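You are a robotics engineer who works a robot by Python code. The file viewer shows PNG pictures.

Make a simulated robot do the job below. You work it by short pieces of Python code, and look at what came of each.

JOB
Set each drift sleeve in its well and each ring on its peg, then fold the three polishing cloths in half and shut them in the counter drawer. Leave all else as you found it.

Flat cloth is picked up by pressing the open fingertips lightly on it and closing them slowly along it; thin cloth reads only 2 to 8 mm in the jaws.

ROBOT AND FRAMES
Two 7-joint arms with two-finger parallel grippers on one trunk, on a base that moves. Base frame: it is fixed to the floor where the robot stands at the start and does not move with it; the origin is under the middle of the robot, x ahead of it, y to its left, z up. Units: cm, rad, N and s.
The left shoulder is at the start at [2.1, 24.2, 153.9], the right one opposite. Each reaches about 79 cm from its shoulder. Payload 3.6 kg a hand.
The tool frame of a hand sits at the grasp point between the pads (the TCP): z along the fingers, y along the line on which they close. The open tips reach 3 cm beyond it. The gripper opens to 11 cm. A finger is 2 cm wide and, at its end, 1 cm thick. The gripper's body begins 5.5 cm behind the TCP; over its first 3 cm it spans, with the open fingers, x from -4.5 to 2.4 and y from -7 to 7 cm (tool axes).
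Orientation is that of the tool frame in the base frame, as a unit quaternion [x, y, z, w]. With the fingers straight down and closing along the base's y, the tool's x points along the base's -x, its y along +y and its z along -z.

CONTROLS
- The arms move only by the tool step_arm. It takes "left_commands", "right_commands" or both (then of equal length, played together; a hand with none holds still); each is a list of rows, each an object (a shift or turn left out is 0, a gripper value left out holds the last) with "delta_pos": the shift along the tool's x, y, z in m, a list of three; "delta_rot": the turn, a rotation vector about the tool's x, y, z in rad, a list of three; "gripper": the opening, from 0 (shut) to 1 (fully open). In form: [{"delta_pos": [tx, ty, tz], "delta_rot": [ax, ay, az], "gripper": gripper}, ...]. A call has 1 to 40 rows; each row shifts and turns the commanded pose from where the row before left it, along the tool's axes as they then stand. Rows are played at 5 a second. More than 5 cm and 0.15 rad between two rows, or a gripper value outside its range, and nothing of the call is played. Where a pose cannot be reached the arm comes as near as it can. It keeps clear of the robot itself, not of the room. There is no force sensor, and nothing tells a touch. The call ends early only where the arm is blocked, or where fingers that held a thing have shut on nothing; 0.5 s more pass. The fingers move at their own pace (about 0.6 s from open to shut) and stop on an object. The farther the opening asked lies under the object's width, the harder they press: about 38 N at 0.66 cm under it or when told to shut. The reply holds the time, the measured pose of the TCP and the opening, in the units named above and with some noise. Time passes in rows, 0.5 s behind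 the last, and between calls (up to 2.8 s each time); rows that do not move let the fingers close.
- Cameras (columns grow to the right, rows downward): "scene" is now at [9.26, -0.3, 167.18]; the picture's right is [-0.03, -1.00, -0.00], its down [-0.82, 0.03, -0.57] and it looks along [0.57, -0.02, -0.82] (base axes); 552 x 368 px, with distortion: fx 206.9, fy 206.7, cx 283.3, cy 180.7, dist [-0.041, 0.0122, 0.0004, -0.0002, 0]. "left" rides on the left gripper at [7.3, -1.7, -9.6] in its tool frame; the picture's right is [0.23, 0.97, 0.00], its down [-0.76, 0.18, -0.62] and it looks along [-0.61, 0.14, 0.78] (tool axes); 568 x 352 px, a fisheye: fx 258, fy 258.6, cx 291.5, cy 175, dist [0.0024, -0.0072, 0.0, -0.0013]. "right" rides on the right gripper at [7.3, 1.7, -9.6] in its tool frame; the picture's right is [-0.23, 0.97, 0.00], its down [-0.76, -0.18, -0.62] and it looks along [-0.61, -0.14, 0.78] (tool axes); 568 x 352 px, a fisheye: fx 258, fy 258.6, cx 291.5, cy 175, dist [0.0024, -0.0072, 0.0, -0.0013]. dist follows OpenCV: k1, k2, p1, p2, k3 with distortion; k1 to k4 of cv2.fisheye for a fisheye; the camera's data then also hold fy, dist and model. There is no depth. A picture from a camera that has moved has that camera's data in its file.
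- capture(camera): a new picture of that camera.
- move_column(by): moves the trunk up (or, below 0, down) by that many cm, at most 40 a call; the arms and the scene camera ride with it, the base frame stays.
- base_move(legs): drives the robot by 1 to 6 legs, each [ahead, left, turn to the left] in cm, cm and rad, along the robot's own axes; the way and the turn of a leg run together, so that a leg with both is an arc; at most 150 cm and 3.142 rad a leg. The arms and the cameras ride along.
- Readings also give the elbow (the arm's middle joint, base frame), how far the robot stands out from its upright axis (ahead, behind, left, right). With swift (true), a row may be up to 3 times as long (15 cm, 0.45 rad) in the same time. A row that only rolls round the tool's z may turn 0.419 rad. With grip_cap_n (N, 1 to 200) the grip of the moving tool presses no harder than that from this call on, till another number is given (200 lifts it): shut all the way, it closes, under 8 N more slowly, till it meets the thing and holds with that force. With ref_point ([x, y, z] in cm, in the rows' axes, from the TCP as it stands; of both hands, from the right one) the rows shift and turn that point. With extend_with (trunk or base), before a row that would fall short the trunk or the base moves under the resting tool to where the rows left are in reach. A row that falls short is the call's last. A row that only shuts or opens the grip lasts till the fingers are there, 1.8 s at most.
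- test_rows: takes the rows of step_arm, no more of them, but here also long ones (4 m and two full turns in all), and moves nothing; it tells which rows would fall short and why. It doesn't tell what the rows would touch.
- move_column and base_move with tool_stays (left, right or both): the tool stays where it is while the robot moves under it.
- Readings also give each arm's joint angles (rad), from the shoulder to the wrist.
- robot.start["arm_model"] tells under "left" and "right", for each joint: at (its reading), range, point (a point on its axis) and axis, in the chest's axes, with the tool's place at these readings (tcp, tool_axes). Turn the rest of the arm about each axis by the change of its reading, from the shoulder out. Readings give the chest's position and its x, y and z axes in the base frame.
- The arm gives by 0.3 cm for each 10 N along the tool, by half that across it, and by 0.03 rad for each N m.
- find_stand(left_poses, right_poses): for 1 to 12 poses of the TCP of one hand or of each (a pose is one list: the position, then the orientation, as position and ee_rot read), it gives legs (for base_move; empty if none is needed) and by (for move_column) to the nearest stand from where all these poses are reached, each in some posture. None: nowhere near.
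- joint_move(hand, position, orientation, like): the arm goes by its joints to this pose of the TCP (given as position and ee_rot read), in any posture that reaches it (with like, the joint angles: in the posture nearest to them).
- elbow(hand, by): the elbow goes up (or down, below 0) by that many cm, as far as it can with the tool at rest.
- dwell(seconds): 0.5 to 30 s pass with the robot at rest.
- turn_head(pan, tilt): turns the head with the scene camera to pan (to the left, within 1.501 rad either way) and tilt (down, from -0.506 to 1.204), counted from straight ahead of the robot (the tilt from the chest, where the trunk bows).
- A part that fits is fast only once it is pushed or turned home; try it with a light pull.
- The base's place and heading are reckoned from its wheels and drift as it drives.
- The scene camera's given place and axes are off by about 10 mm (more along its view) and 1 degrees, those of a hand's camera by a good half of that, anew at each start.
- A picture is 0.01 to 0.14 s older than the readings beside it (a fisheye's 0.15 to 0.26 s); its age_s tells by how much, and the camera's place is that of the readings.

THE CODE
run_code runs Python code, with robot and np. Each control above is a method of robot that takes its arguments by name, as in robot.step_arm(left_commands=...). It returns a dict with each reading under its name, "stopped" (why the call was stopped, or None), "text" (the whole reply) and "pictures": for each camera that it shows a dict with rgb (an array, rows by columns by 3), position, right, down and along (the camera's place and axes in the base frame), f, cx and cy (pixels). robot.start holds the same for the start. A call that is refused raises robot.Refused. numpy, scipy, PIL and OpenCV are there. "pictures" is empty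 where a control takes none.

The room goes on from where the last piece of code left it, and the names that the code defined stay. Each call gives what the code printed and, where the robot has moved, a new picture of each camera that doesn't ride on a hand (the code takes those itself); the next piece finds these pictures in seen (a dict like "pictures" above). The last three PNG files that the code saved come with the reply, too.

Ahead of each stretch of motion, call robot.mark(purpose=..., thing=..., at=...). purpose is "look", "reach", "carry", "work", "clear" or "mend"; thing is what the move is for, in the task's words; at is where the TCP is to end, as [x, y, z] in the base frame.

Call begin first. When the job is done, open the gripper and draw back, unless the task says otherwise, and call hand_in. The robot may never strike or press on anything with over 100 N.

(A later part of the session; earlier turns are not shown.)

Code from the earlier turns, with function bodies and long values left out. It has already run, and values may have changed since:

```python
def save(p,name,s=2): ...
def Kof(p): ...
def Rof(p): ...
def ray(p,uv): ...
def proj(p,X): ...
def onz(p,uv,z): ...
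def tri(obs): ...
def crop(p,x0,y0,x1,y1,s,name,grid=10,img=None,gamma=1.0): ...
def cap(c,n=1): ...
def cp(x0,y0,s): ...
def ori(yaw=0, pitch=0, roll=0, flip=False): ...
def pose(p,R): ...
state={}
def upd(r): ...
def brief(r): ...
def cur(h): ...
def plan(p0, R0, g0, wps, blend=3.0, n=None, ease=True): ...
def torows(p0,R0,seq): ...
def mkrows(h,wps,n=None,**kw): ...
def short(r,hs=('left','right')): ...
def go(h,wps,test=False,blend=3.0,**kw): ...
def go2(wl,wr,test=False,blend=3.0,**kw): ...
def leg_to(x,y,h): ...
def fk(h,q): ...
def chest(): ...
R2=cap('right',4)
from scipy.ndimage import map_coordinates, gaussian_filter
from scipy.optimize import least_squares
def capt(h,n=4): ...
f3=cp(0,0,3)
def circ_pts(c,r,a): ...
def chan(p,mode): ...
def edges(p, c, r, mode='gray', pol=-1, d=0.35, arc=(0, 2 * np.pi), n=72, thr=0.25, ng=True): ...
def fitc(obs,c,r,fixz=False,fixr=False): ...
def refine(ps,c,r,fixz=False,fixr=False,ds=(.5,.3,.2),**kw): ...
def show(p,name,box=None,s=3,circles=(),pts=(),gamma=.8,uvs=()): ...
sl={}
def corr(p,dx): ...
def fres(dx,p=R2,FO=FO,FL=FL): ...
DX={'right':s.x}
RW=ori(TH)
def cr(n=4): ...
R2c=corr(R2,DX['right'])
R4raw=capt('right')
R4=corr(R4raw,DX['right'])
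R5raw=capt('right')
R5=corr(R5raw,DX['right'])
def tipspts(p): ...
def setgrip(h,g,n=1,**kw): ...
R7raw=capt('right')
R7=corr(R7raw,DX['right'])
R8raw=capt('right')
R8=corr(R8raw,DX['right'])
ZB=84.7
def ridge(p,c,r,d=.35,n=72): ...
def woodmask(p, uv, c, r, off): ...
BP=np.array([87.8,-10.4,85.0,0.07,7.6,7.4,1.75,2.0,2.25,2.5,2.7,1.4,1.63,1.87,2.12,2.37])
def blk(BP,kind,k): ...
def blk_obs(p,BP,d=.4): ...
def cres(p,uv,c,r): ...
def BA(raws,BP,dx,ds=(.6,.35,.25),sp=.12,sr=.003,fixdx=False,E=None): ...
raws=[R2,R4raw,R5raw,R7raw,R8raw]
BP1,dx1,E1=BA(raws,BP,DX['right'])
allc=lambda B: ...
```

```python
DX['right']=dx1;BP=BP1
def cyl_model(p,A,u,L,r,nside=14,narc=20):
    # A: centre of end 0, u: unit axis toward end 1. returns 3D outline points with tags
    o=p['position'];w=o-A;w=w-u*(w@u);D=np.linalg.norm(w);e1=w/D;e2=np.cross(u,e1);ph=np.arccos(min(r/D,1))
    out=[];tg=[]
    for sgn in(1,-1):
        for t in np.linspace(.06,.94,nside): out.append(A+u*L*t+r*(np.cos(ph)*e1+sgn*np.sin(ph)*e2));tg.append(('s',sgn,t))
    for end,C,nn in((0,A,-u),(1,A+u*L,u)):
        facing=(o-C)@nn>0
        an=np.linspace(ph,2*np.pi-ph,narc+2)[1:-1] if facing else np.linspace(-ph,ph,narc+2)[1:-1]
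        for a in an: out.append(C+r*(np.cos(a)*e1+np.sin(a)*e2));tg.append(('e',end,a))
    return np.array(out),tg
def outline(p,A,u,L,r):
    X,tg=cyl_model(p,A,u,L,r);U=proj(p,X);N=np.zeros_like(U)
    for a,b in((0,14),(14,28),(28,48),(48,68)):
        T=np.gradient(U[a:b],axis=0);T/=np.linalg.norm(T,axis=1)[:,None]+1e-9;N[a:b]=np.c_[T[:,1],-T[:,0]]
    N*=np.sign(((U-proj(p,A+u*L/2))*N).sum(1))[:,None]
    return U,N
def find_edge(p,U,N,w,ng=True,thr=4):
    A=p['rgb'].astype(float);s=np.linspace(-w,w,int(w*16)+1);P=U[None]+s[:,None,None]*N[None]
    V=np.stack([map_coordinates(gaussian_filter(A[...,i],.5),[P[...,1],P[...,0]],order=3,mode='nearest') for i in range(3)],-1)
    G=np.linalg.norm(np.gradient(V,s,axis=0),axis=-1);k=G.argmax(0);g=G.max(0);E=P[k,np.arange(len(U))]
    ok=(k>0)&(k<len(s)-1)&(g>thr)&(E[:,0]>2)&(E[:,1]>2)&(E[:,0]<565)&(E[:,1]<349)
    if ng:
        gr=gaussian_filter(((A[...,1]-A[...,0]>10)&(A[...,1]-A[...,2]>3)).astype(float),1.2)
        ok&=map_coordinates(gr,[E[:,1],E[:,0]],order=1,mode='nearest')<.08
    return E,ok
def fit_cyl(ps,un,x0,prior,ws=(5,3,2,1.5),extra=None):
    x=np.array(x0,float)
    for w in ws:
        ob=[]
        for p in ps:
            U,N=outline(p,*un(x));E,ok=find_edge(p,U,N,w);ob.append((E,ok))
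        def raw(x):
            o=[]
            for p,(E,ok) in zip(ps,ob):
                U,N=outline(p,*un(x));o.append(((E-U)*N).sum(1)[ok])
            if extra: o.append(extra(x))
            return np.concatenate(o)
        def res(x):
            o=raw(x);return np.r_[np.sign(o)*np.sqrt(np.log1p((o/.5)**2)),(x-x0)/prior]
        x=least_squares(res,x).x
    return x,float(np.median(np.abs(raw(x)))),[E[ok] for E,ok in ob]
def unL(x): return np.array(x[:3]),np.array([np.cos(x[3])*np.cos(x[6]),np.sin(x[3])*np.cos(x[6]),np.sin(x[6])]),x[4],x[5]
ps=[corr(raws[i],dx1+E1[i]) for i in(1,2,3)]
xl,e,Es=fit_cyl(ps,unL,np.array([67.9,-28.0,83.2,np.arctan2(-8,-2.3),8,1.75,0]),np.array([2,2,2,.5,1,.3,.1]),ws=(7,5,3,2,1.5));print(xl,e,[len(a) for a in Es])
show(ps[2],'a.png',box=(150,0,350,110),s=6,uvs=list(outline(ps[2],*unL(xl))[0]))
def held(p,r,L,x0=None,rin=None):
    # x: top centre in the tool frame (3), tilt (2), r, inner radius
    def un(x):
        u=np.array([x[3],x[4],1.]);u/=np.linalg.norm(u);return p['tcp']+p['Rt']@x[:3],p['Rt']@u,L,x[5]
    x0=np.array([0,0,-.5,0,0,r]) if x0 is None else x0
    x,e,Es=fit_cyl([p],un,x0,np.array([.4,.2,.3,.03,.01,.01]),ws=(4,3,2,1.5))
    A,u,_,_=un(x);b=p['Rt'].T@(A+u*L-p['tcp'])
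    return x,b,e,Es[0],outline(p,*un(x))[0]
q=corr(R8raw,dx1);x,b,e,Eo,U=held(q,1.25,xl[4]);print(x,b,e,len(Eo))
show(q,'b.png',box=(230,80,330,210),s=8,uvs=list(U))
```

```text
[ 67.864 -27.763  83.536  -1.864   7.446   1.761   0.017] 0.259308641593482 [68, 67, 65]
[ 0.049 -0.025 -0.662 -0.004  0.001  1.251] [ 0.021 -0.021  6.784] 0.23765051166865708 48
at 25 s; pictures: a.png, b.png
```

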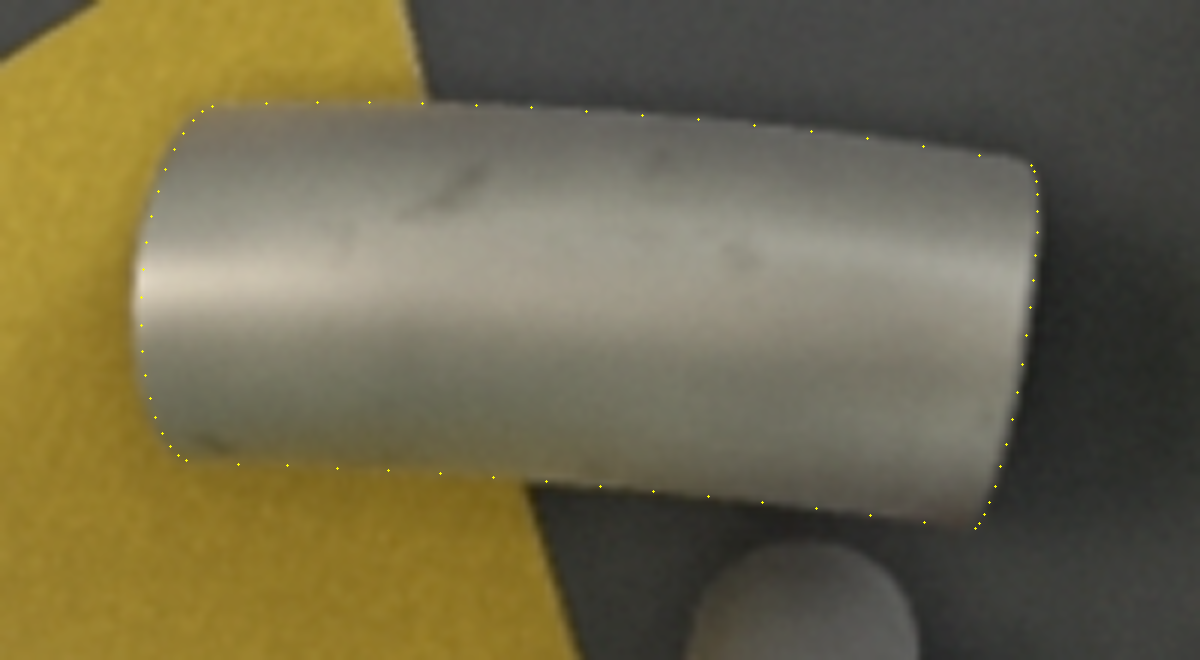

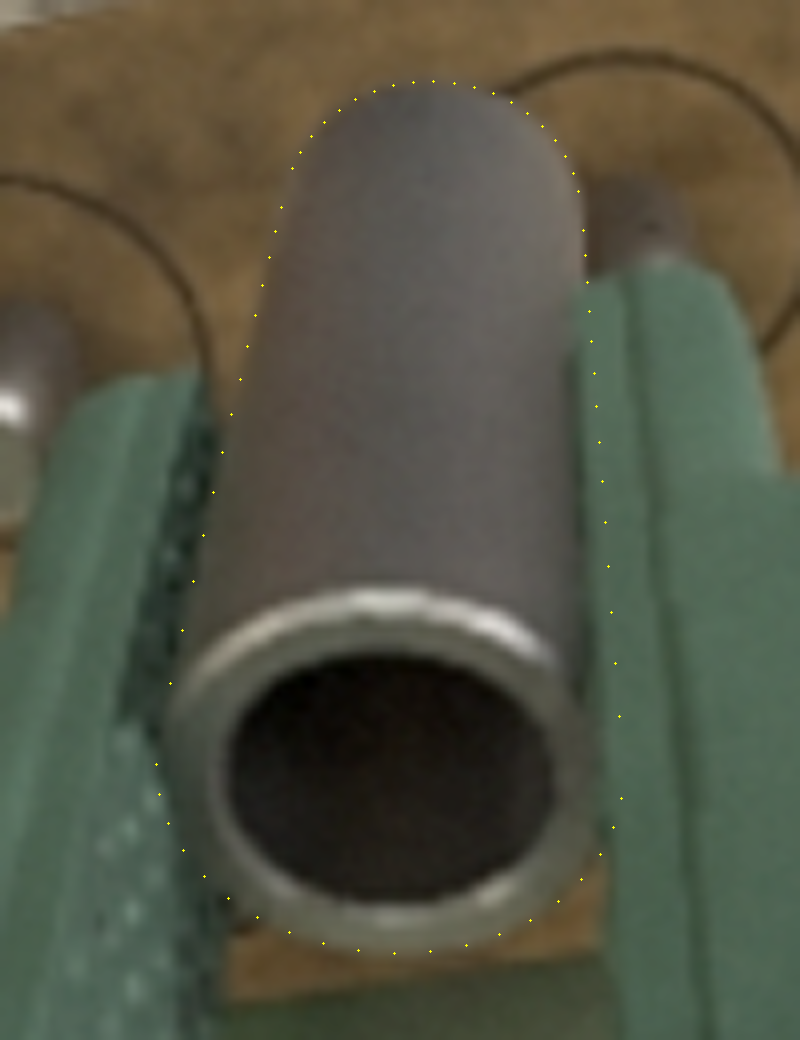

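```python
LS=7.5
def locate(raw,sp=.3,sr=.003,ds=(.5,.3,.25),verbose=True):
    E=np.zeros(6)
    for d in ds:
        obs=blk_obs(corr(raw,DX['right']+E),BP,d)
        def res(E):
            q=corr(raw,DX['right']+E);o=np.concatenate([cres(q,uv,*blk(BP,kd,k)) for kd,k,uv in obs])
            return np.r_[np.sign(o)*np.sqrt(np.log1p((o/.4)**2))*.5,E[:3]/sp,E[3:]/sr]
        E=least_squares(res,E,x_scale='jac').x
    q=corr(raw,DX['right']+E)
    if verbose: print('E',E,[(kd[0]+str(k),len(uv),round(float(np.median(np.abs(cres(q,uv,*blk(BP,kd,k))))),2)) for kd,k,uv in obs])
    return q,E
def toworld(raw,E,b):
    # a point given in the tool frame (as seen by the camera) -> block-true world
    q0=corr(raw,DX['right']);q=corr(raw,DX['right']+E)
    return q['position']+Rof(q)@(Rof(q0).T@(raw['tcp']+raw['Rt']@b-q0['position']))
def check_sleeve(k,r,x0=None):
    raw=capt('right');q,E=locate(raw);q0=corr(raw,DX['right'])
    x,b,e,Eo,U=held(q0,r,LS,x0);B=toworld(raw,E,b);T=toworld(raw,E,x[:3]);W=blk(BP,'well',k)[0]
    print('held',x,'bottom',b,round(e,2),len(Eo));print('bottom world',B,'top',T,'well',W,'offset',W-B)
    show(q,'a.png',box=(170,10,420,220),s=5,circles=allc(BP),uvs=list(U))
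    return raw,B,T,W,x
W=blk(BP,'well',2)[0];print(W)
go('right',[dict(p=W+[0,0,6.85+1.0],R=RW,v=3)])
raw,B,T,W,xh=check_sleeve(2,1.25)
```

```text
[94.919 -2.439 85.098]
t 26.8 stopped: None ["right joints allow a turn about the tool's z of: [1.745, -4.189]"]
  right [94.8, -2.43, 92.9] [-0.041, 0.999, -0.002, 0.002] open 2.4 elbow [75.31, -21.1, 122.59] q [1.0, 0.956, -1.246, 0.92, 1.815, -1.433, 1.203]
E [ 0.295  0.143 -0.3   -0.002  0.004 -0.004] [('m1', 19, 0.17), ('m2', 38, 0.18), ('m3', 72, 0.15), ('m4', 60, 0.1), ('m5', 59, 0.11), ('w1', 72, 0.17), ('w2', 43, 0.18), ('w3', 72, 0.14), ('w4', 72, 0.12), ('w5', 72, 0.11)]
held [ 0.173  0.001 -0.329 -0.037 -0.011  1.257] bottom [-0.108 -0.08   7.165] 0.29 44
bottom world [94.571 -2.358 86.001] top [94.286 -2.283 93.495] well [94.919 -2.439 85.098] offset [ 0.347 -0.081 -0.903]
at 27 s; pictures: scene, a.png
```

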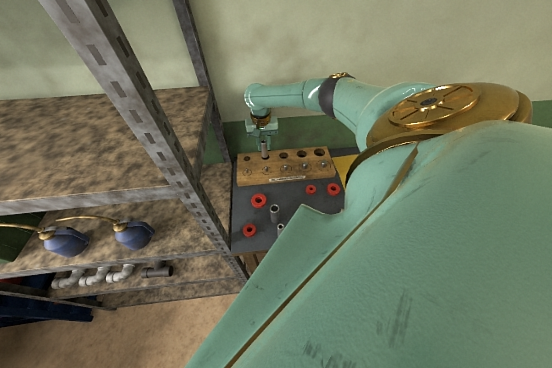

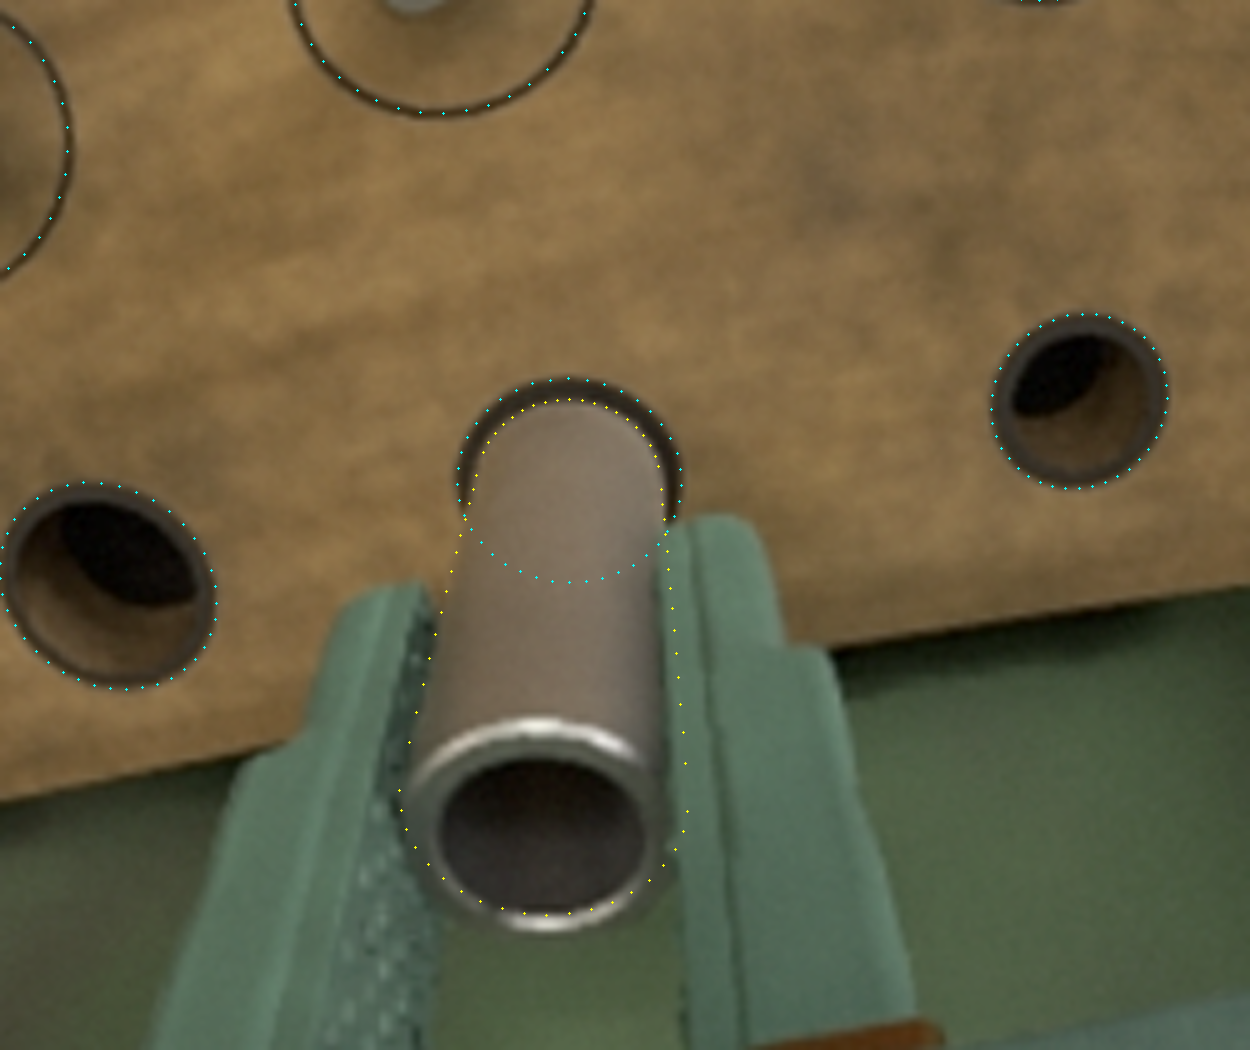

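```python
def ring3(C,u,r,n=48):
    a=np.linspace(0,2*np.pi,n,endpoint=False);e1=np.cross(u,[0.3,1,0.1]);e1/=np.linalg.norm(e1);e2=np.cross(u,e1)
    return C+r*(np.cos(a)[:,None]*e1+np.sin(a)[:,None]*e2)
def ring2(p,C,u,r,n=48):
    U=proj(p,ring3(C,u,r,n));T=np.roll(U,-1,0)-np.roll(U,1,0);T/=np.linalg.norm(T,axis=1)[:,None];N=np.c_[T[:,1],-T[:,0]]
    N*=np.sign(((U-U.mean(0))*N).sum(1))[:,None];return U,N
def find_pol(p,U,N,w,pol,mode='gray',thr=4,log=False):
    I=gaussian_filter(chan(p,mode),.5);s=np.linspace(-w,w,int(w*16)+1);P=U[None]+s[:,None,None]*N[None]
    V=map_coordinates(I,[P[...,1],P[...,0]],order=3,mode='nearest')
    if log: V=60*np.log(np.maximum(V,0)+15)
    G=np.gradient(V,s,axis=0)*pol;k=G.argmax(0);g=G.max(0);E=P[k,np.arange(len(U))]
    return E,(k>0)&(k<len(s)-1)&(g>thr)
def held(p,r,L,x0=None):
    def un(x):
        u=np.array([x[3],x[4],1.]);u/=np.linalg.norm(u);return p['tcp']+p['Rt']@x[:3],p['Rt']@u,L,r
    x0=np.array([0,0,-.66,0,0,r-.32]) if x0 is None else x0;x=x0.copy()
    for w in(5,3,2,1.5):
        U,N=outline(p,*un(x));E,ok=find_edge(p,U,N,min(w,3));ok[:28]&=np.tile(np.linspace(.06,.94,14)>.55,2)
        E[28:48],o2=find_pol(p,U[28:48],N[28:48],min(w,2),-1);ok[28:48]=o2&(w<4);ok[28:32]=False;ok[44:48]=False
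        A,u,_,_=un(x);U2,N2=ring2(p,A,u,x[5]);E2,ok2=find_pol(p,U2,N2,w,1,log=True)
        def raw(x):
            U,N=outline(p,*un(x));A,u,_,_=un(x);U2,N2=ring2(p,A,u,x[5])
            return np.r_[((E-U)*N).sum(1)[ok],((E2-U2)*N2).sum(1)[ok2]]
        def res(x):
            o=raw(x);return np.r_[np.sign(o)*np.sqrt(np.log1p((o/.5)**2)),(x-x0)/np.array([.4,.1,.08,.02,.005,.05])]
        x=least_squares(res,x).x
    A,u,_,_=un(x);b=p['Rt'].T@(A+u*L-p['tcp'])
    return x,b,float(np.median(np.abs(raw(x)))),np.r_[E[ok],E2[ok2]],np.r_[outline(p,*un(x))[0],ring2(p,A,u,x[5])[0]]
for rr in (R7raw,R8raw): print(held(corr(rr,DX['right']),1.25,LS)[:3])
raw,B,T,W,xh=check_sleeve(2,1.25)
```

```text
(array([ 0.029, -0.026, -0.62 , -0.003, -0.001,  0.866]), array([ 0.004, -0.032,  6.88 ]), 0.24124116344157026)
(array([-0.004, -0.033, -0.609, -0.   ,  0.   ,  0.871]), array([-0.007, -0.03 ,  6.891]), 0.1544915765142662)
E [ 0.294  0.142 -0.301 -0.002  0.004 -0.004] [('m1', 19, 0.19), ('m2', 38, 0.19), ('m3', 72, 0.16), ('m4', 60, 0.11), ('m5', 59, 0.1), ('w1', 72, 0.16), ('w2', 43, 0.17), ('w3', 72, 0.14), ('w4', 72, 0.11), ('w5', 72, 0.1)]
held [ 0.011 -0.044 -0.625 -0.001  0.     0.874] bottom [ 0.006 -0.044  6.875] 0.24 75
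bottom world [94.455 -2.331 86.292] top [94.453 -2.315 93.792] well [94.919 -2.439 85.098] offset [ 0.463 -0.108 -1.194]
at 27 s; pictures: a.png
```

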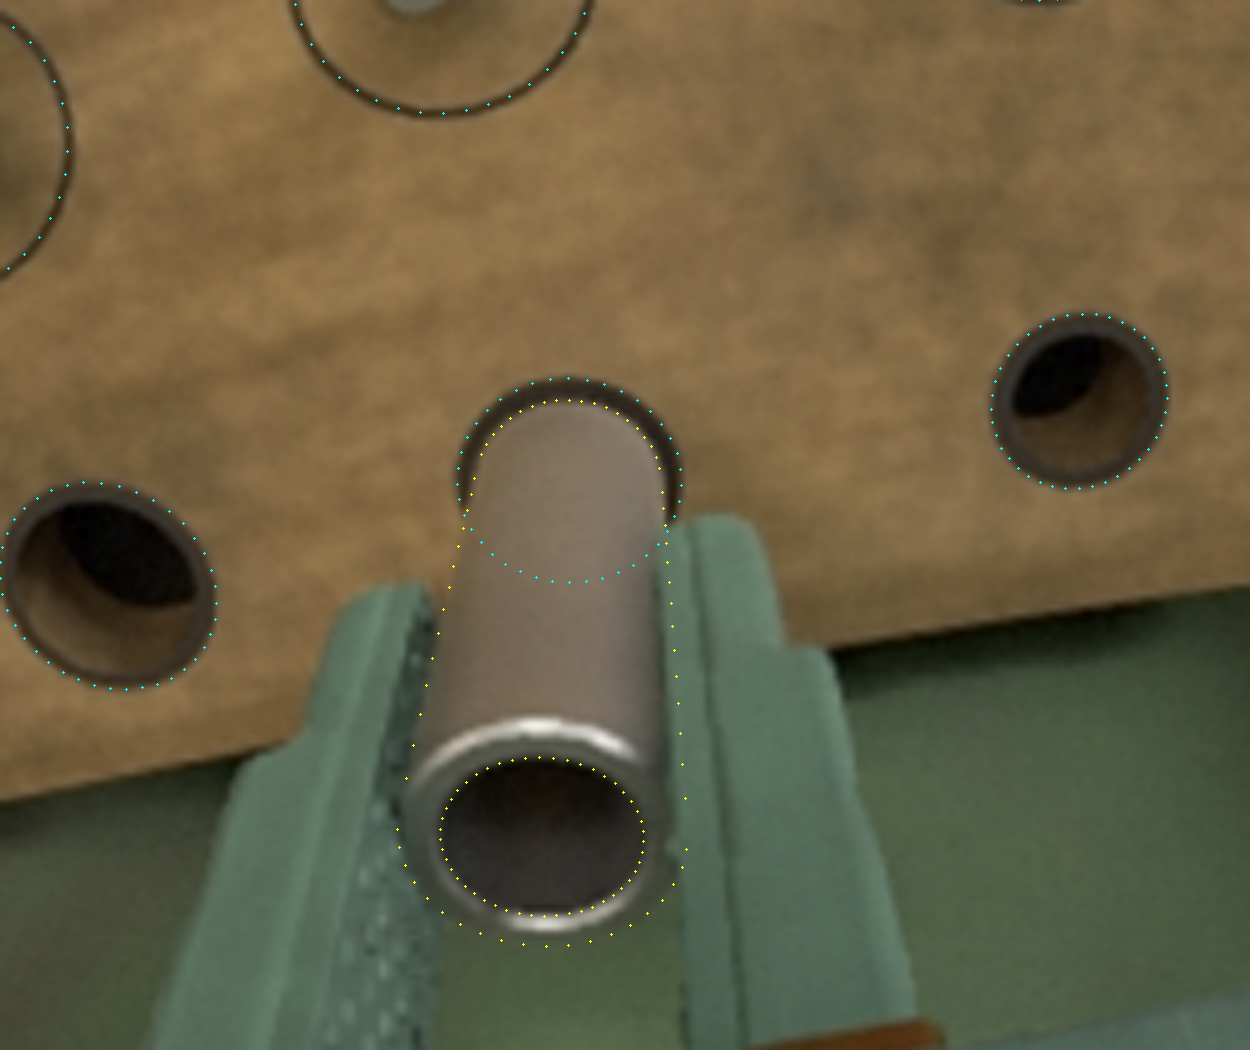

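```python
p0,R0_=cur('right')
go('right',[dict(p=p0+(W-B)+[0,0,.3],v=.6)])
raw,B,T,W,xh=check_sleeve(2,1.25)
```

```text
t 27.9 stopped: None ["right joints allow a turn about the tool's z of: [1.92, -4.189]"]
  right [95.36, -2.54, 92.03] [-0.041, 0.999, -0.001, -0.003] open 2.4 elbow [75.11, -20.0, 122.01] q [0.997, 0.916, -1.237, 0.831, 1.822, -1.424, 1.143]
E [ 0.233  0.087 -0.29  -0.002  0.001 -0.002] [('m2', 31, 0.21), ('m3', 64, 0.18), ('m4', 60, 0.11), ('m5', 59, 0.08), ('w1', 72, 0.17), ('w2', 44, 0.17), ('w3', 72, 0.15), ('w4', 72, 0.11), ('w5', 72, 0.11)]
held [ 0.065 -0.033 -0.636 -0.001 -0.001  0.872] bottom [ 0.054 -0.041  6.864] 0.15 76
bottom world [95.01  -2.48  85.443] top [95.054 -2.473 92.943] well [94.919 -2.439 85.098] offset [-0.091  0.041 -0.345]
at 28 s; pictures: scene, a.png
```

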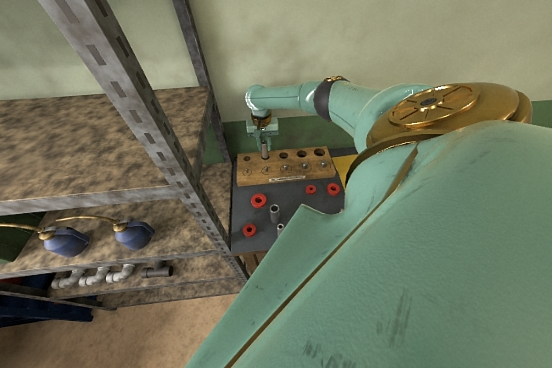

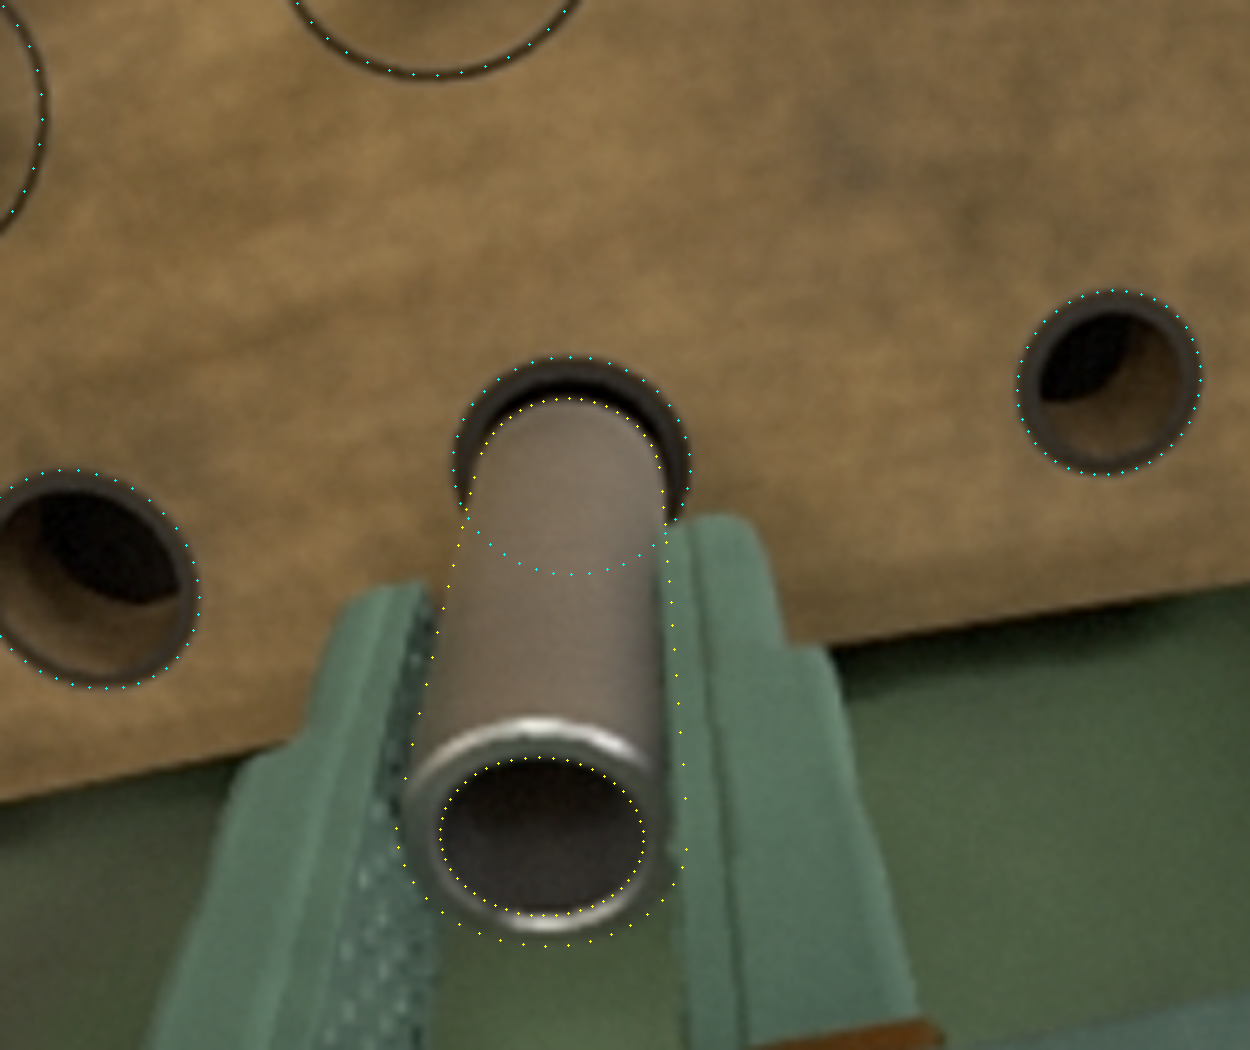

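```python
q,E=locate(raw,verbose=False);f5=cp(170,10,5)
for k,uvs in((3,[(120,597),(70,568),(160,604)]),(1,[(1085,393),(1115,365),(1060,402)])):
    c,ro=blk(BP,'well',k)
    for rw in(ro-.2,ro-.27):
        ds=np.linspace(0,5,501);print(k,round(rw,2),[round(float(ds[np.argmax([np.linalg.norm(onz(q,f5(*u),c[2]-d)[0][:2]-c[:2])>rw and d>1 for d in ds])]),2) for u in uvs])
```

```text
3 1.67 [2.53, 2.48, 2.38]
3 1.6 [2.42, 2.38, 2.23]
1 1.17 [2.56, 2.57, 2.49]
1 1.1 [2.41, 2.43, 2.31]
at 28 s; pictures: none, as the robot has not moved
```

```python
p0,_=cur('right');d=W-B
go('right',[dict(p=p0+[d[0]*.8,d[1]*.8,-.5],v=.5,b=0),dict(p=p0+[d[0]*.8,d[1]*.8,d[2]-2.55],v=.7)])
raw,B,T,W,xh=check_sleeve(2,1.25)
```

```text
t 29.3 stopped: None ["right joints allow a turn about the tool's z of: [1.92, -4.014]"]
  right [95.22, -2.43, 89.33] [-0.041, 0.999, -0.002, -0.001] open 2.4 elbow [74.41, -18.3, 120.52] q [0.967, 0.841, -1.225, 0.703, 1.799, -1.361, 1.061]
E [ 0.181  0.113 -0.345 -0.004  0.006 -0.004] [('m2', 33, 0.23), ('m3', 64, 0.19), ('m4', 60, 0.11), ('m5', 41, 0.11), ('w1', 72, 0.2), ('w2', 33, 0.2), ('w3', 72, 0.16), ('w4', 72, 0.14), ('w5', 72, 0.11)]
held [ 0.001 -0.062 -0.618  0.003 -0.     0.875] bottom [ 0.023 -0.063  6.882] 0.21 57
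bottom world [94.9   -2.349 82.743] top [94.985 -2.338 90.243] well [94.919 -2.439 85.098] offset [ 0.019 -0.09   2.354]
at 29 s; pictures: scene, a.png
```

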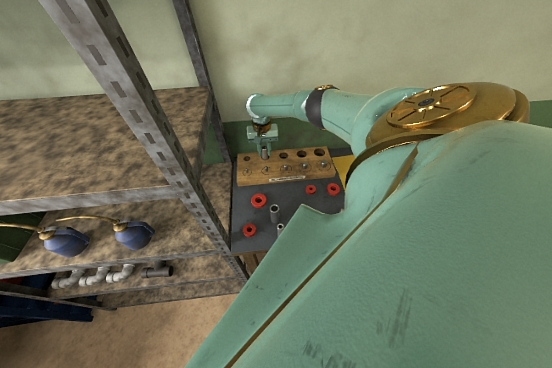

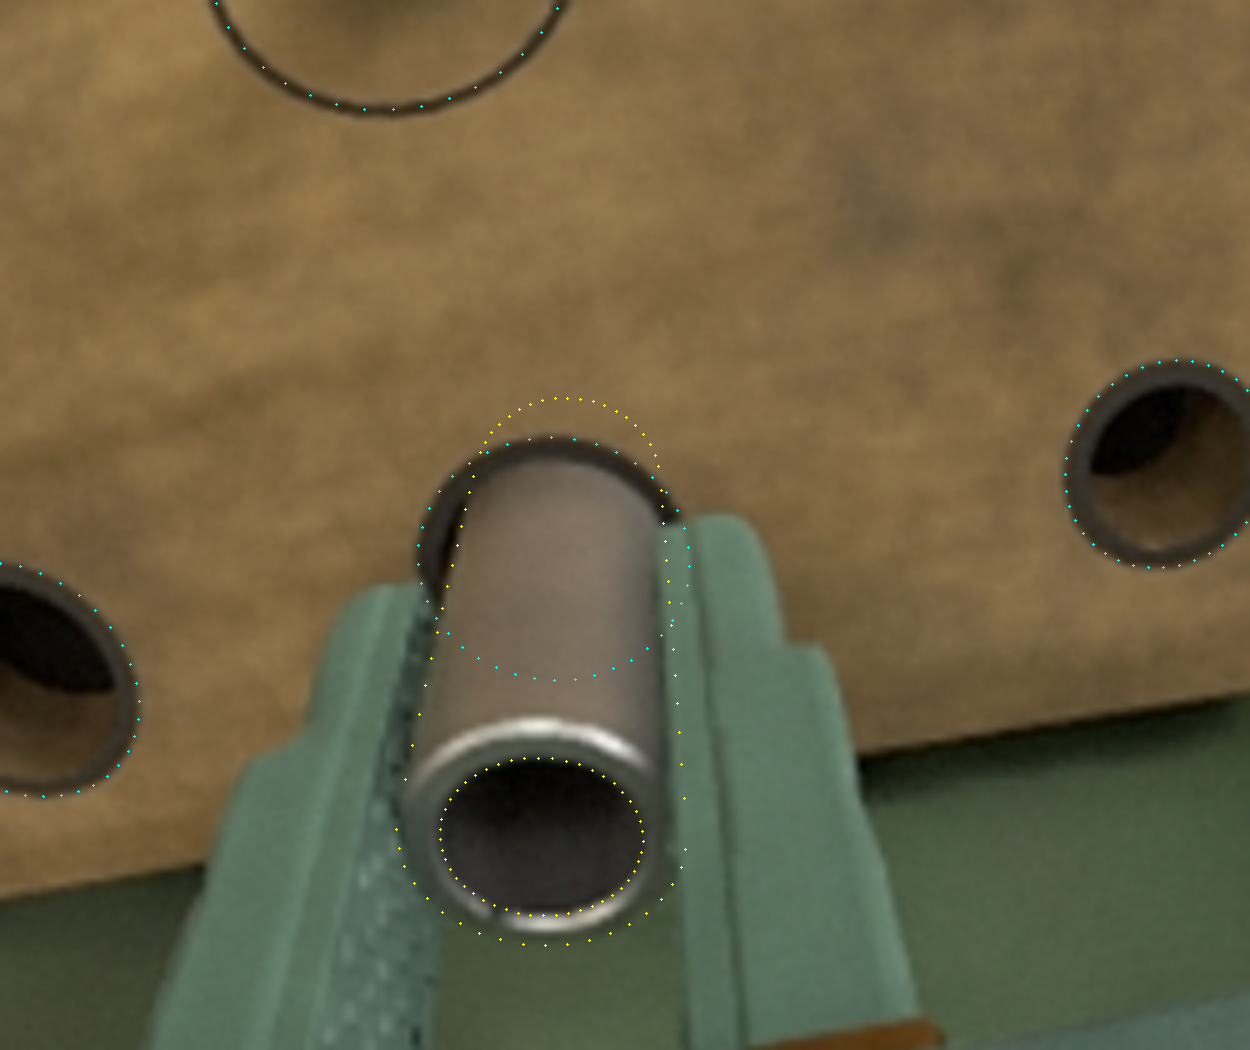

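```python
q8=corr(R8raw,dx1+E1[4]);q2=corr(R2,dx1+E1[0]);q5=corr(R5raw,dx1+E1[2]);q7=corr(R7raw,dx1+E1[3])
for k in (1,3,5):
    c,r,e,n,o=refine([q2],np.r_[sl[k][0][:2],89.35],sl[k][1],fixz=True);sl[k]=(c,r);print(k,c,r)
print('counter left edge',onz(q8,[f3(1449,10),f3(1453,130)],81.8),onz(q2,[f3(1494,132),f3(1372,462)],81.8))
print('counter back edge',onz(q8,[f3(50,685),f3(520,630)],81.8))
qq,E=locate(raw,verbose=False);show(qq,'a.png');RAW_w2=raw
robot.mark(purpose='clear',thing='drift sleeve (2.4 cm)',at=[95.2,-2.4,94.6])
setgrip('right',4.4/11)
robot.mark(purpose='reach',thing='drift sleeve (3 cm)',at=[*sl[3][0][:2],88.8])
p0,_=cur('right')
go('right',[dict(p=[p0[0]-.2,p0[1],95.5],v=3,b=2),dict(p=[*sl[3][0][:2],95],R=RW,g=5.2/11)])
raw=capt('right');q=corr(raw,DX['right'])
def meas_sleeve(q,k,r):
    c=sl[k][0].copy();c[2]=89.4
    c,ri,e,n,o=refine([q],c,r-.38,fixz=True,pol=1,ds=(.5,.25,.15));print('sleeve',k,c,round(ri,3),round(e,2),n)
    show(q,'b.png',circles=[(c,r),(c,ri),((c[0],c[1],81.85),r)],pts=tipspts(q));return c
c3=meas_sleeve(q,3,1.5)
```

```text
1 [61.449 -7.004 89.35 ] 0.9880115523454281
3 [67.714 -5.398 89.35 ] 1.435916853259224
5 [ 62.924 -13.914  89.35 ] 1.9894289621096155
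counter left edge [[77.956 10.068 81.8  ]
 [82.624 10.487 81.8  ]] [[56.824  8.807 81.8  ]
 [75.09  10.11  81.8  ]]
counter back edge [[ 106.001 -104.553   81.8  ]
 [ 101.884  -32.525   81.8  ]]
t 30.0 stopped: None ["right joints allow a turn about the tool's z of: [1.92, -4.014]"]
  right [95.15, -2.43, 89.09] [-0.041, 0.999, -0.001, 0.0] open 4.42 elbow [74.39, -18.31, 120.4] q [0.962, 0.843, -1.227, 0.71, 1.796, -1.354, 1.065]
t 32.5 stopped: None ["right joints allow a turn about the tool's z of: [0.698, -5.236]"]
  right [67.74, -5.46, 95.13] [-0.037, 0.999, 0.002, -0.001] open 5.15 elbow [74.5, -31.21, 125.78] q [0.838, 1.29, -1.431, 2.185, 1.429, -1.428, 2.257]
sleeve 3 [67.48  -5.436 89.4  ] 1.113 0.11 70
at 32 s; pictures: scene, a.png, b.png
```

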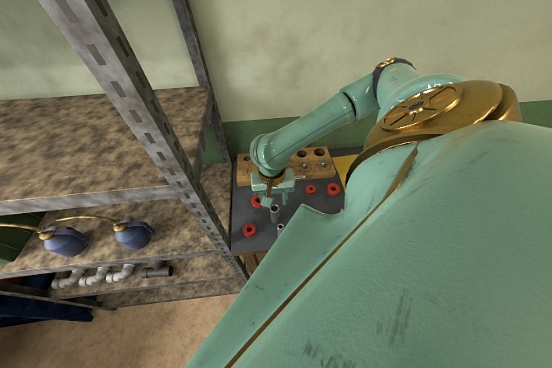

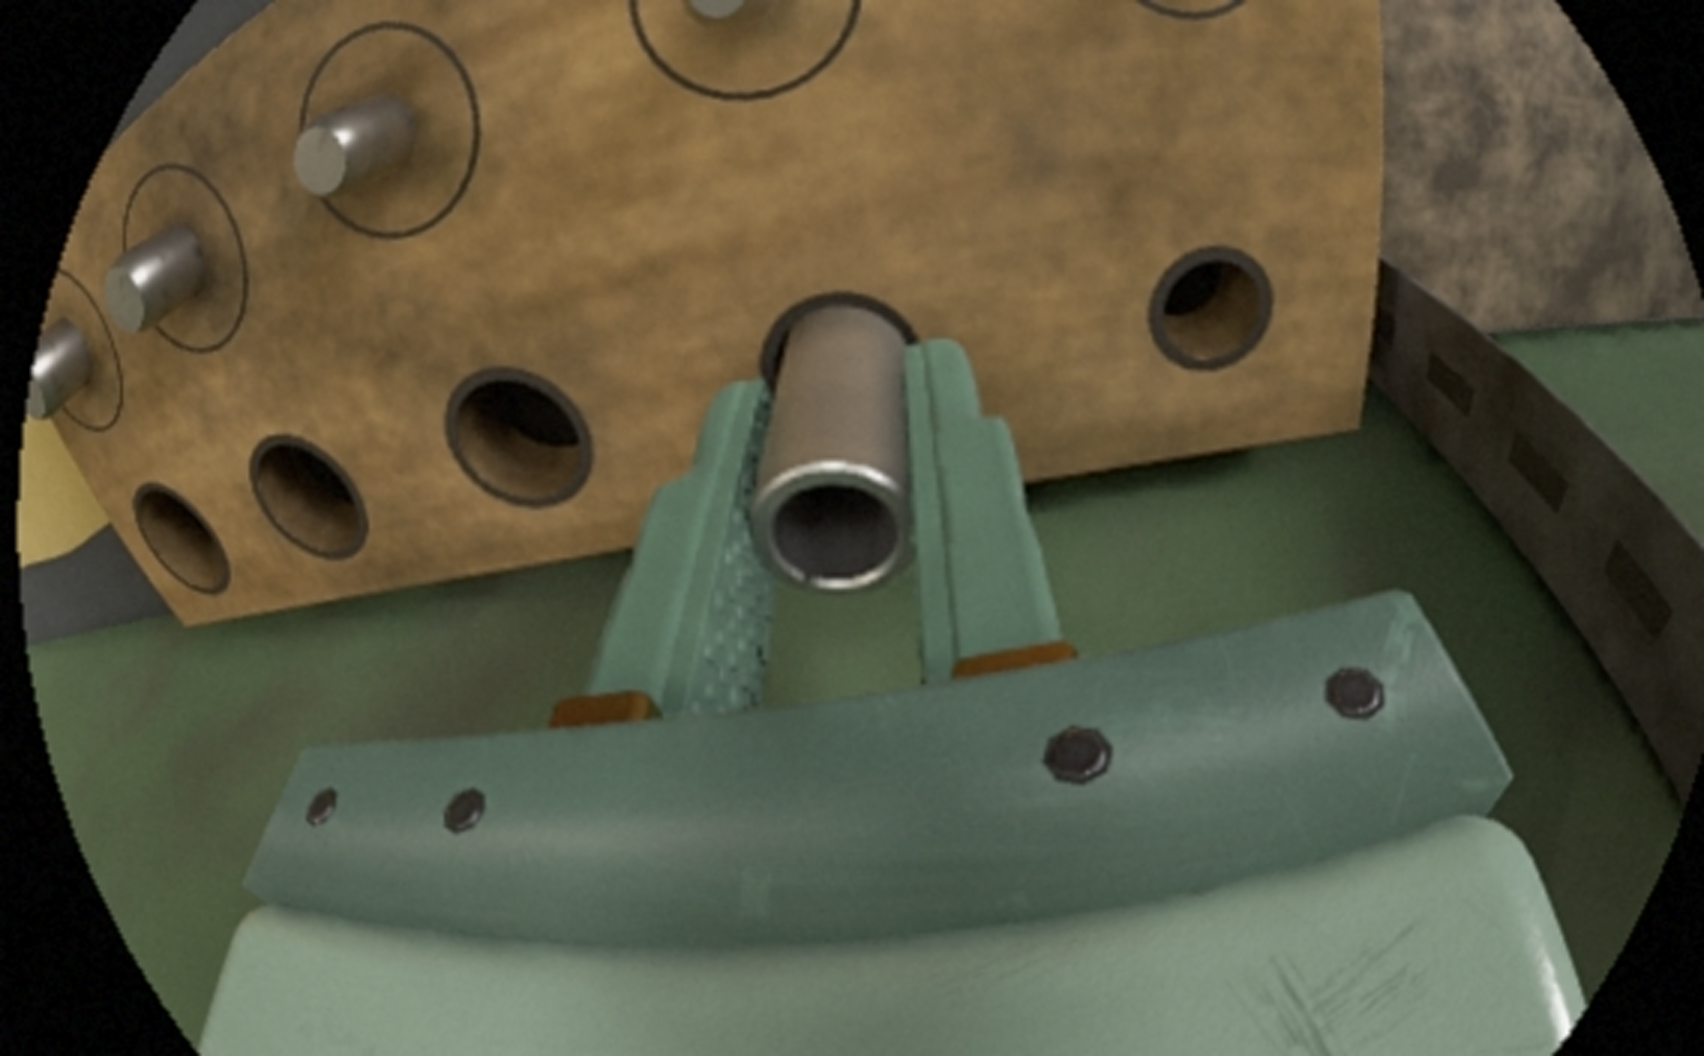

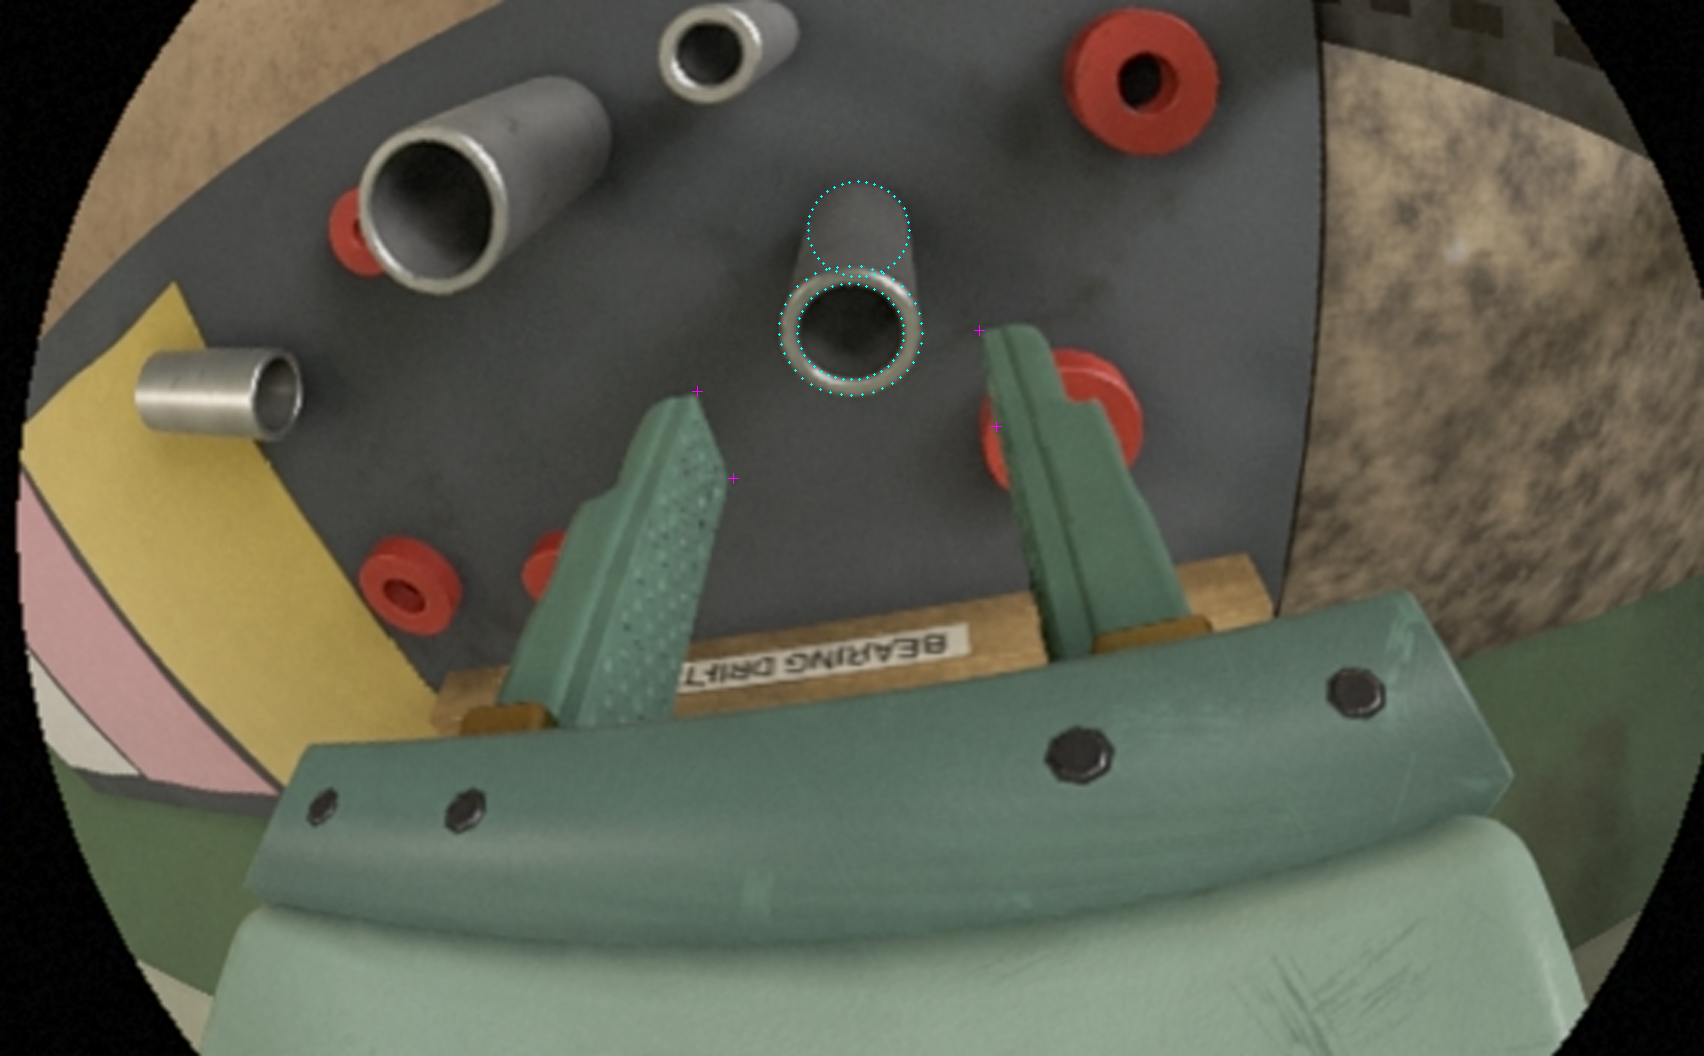

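```python
go('right',[dict(p=[c3[0],c3[1],88.8],v=2.5)])
setgrip('right',0)
assert 2.6<state['right_opening']<3.2
W=blk(BP,'well',3)[0]
robot.mark(purpose='carry',thing='drift sleeve (3 cm) to its well',at=[W[0],W[1],89.2])
p0,_=cur('right');tg=W+[.3,-.08,6.88+.8-.25]
go('right',[dict(p=[p0[0]+.5,p0[1],96.5],v=3.5,b=4),dict(p=[tg[0]-3,tg[1]+.4,96.5],R=RW,b=3),dict(p=tg,v=2)])
raw,B,T,W,xh=check_sleeve(3,1.5,np.array([0,0,-.62,0,0,1.12]))
```

```text
t 33.8 stopped: None ["right joints allow a turn about the tool's z of: [0.698, -5.236]"]
  right [67.49, -5.46, 88.71] [-0.037, 0.999, 0.001, -0.002] open 5.15 elbow [73.89, -29.62, 122.48] q [0.728, 1.183, -1.464, 2.021, 1.271, -1.288, 2.206]
t 35.1 stopped: None ["right joints allow a turn about the tool's z of: [0.698, -5.236]"]
  right [67.55, -5.42, 88.77] [-0.037, 0.999, 0.001, -0.002] open 2.94 elbow [73.89, -29.62, 122.48] q [0.73, 1.183, -1.464, 2.019, 1.276, -1.29, 2.204]
t 38.0 stopped: None ["right joints allow a turn about the tool's z of: [1.92, -4.014]"]
  right [95.63, -9.98, 92.57] [-0.042, 0.999, 0.0, 0.0] open 2.94 elbow [75.22, -26.5, 123.68] q [0.89, 1.126, -1.22, 1.014, 1.864, -1.354, 1.089]
E [ 0.167  0.066 -0.205 -0.003  0.004 -0.002] [('m1', 13, 0.15), ('m2', 15, 0.18), ('m3', 34, 0.2), ('m4', 60, 0.15), ('m5', 60, 0.12), ('w1', 72, 0.15), ('w2', 47, 0.31), ('w3', 45, 0.18), ('w4', 72, 0.15), ('w5', 72, 0.13)]
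held [-0.201 -0.016 -0.515 -0.005 -0.006  1.108] bottom [-0.238 -0.063  6.984] 0.23 75
bottom world [95.638 -9.912 85.758] top [95.626 -9.89  93.257] well [95.38  -9.996 85.098] offset [-0.257 -0.084 -0.66 ]
at 38 s; pictures: scene, a.png
```

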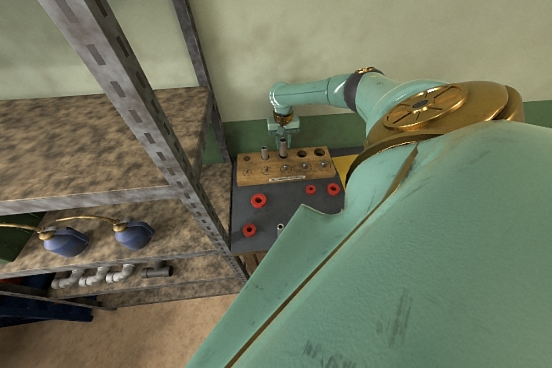

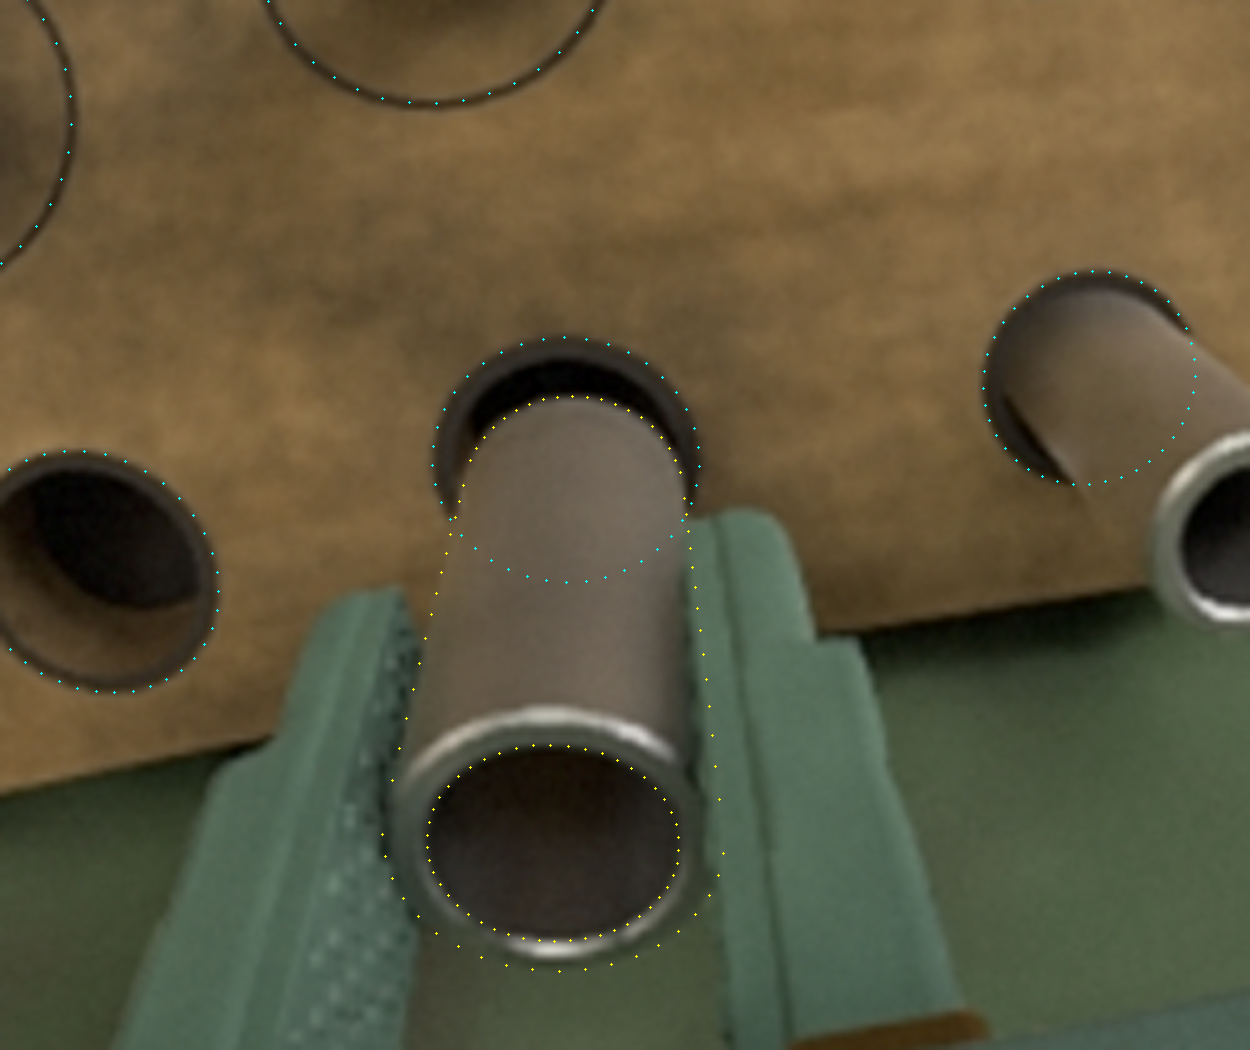

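```python
def insert(d,depth=2.45):
    p0,_=cur('right')
    return go('right',[dict(p=p0+[d[0],d[1],d[2]+.3],v=.4,b=0),dict(p=p0+[d[0],d[1],d[2]-.4],v=.5,b=0),dict(p=p0+[d[0],d[1],d[2]-depth],v=.8)])
insert(W-B)
raw,B,T,W,xh=check_sleeve(3,1.5,xh)
```

```text
t 39.6 stopped: None ["right joints allow a turn about the tool's z of: [1.92, -4.014]"]
  right [95.47, -10.05, 89.66] [-0.041, 0.999, -0.001, 0.001] open 2.94 elbow [74.9, -25.1, 122.4] q [0.876, 1.063, -1.265, 0.913, 1.864, -1.272, 1.019]
E [ 0.213  0.147 -0.239 -0.004  0.004 -0.003] [('m1', 24, 0.16), ('m2', 20, 0.21), ('m3', 36, 0.22), ('m4', 65, 0.17), ('m5', 60, 0.13), ('w1', 72, 0.21), ('w2', 47, 0.19), ('w3', 32, 0.23), ('w4', 72, 0.17), ('w5', 72, 0.14)]
held [-0.24  -0.029 -0.453  0.004 -0.006  1.114] bottom [-0.207 -0.073  7.047] 0.24 58
bottom world [95.414 -9.914 82.819] top [95.456 -9.879 90.319] well [95.38  -9.996 85.098] offset [-0.033 -0.082  2.278]
at 40 s; pictures: scene, a.png
```

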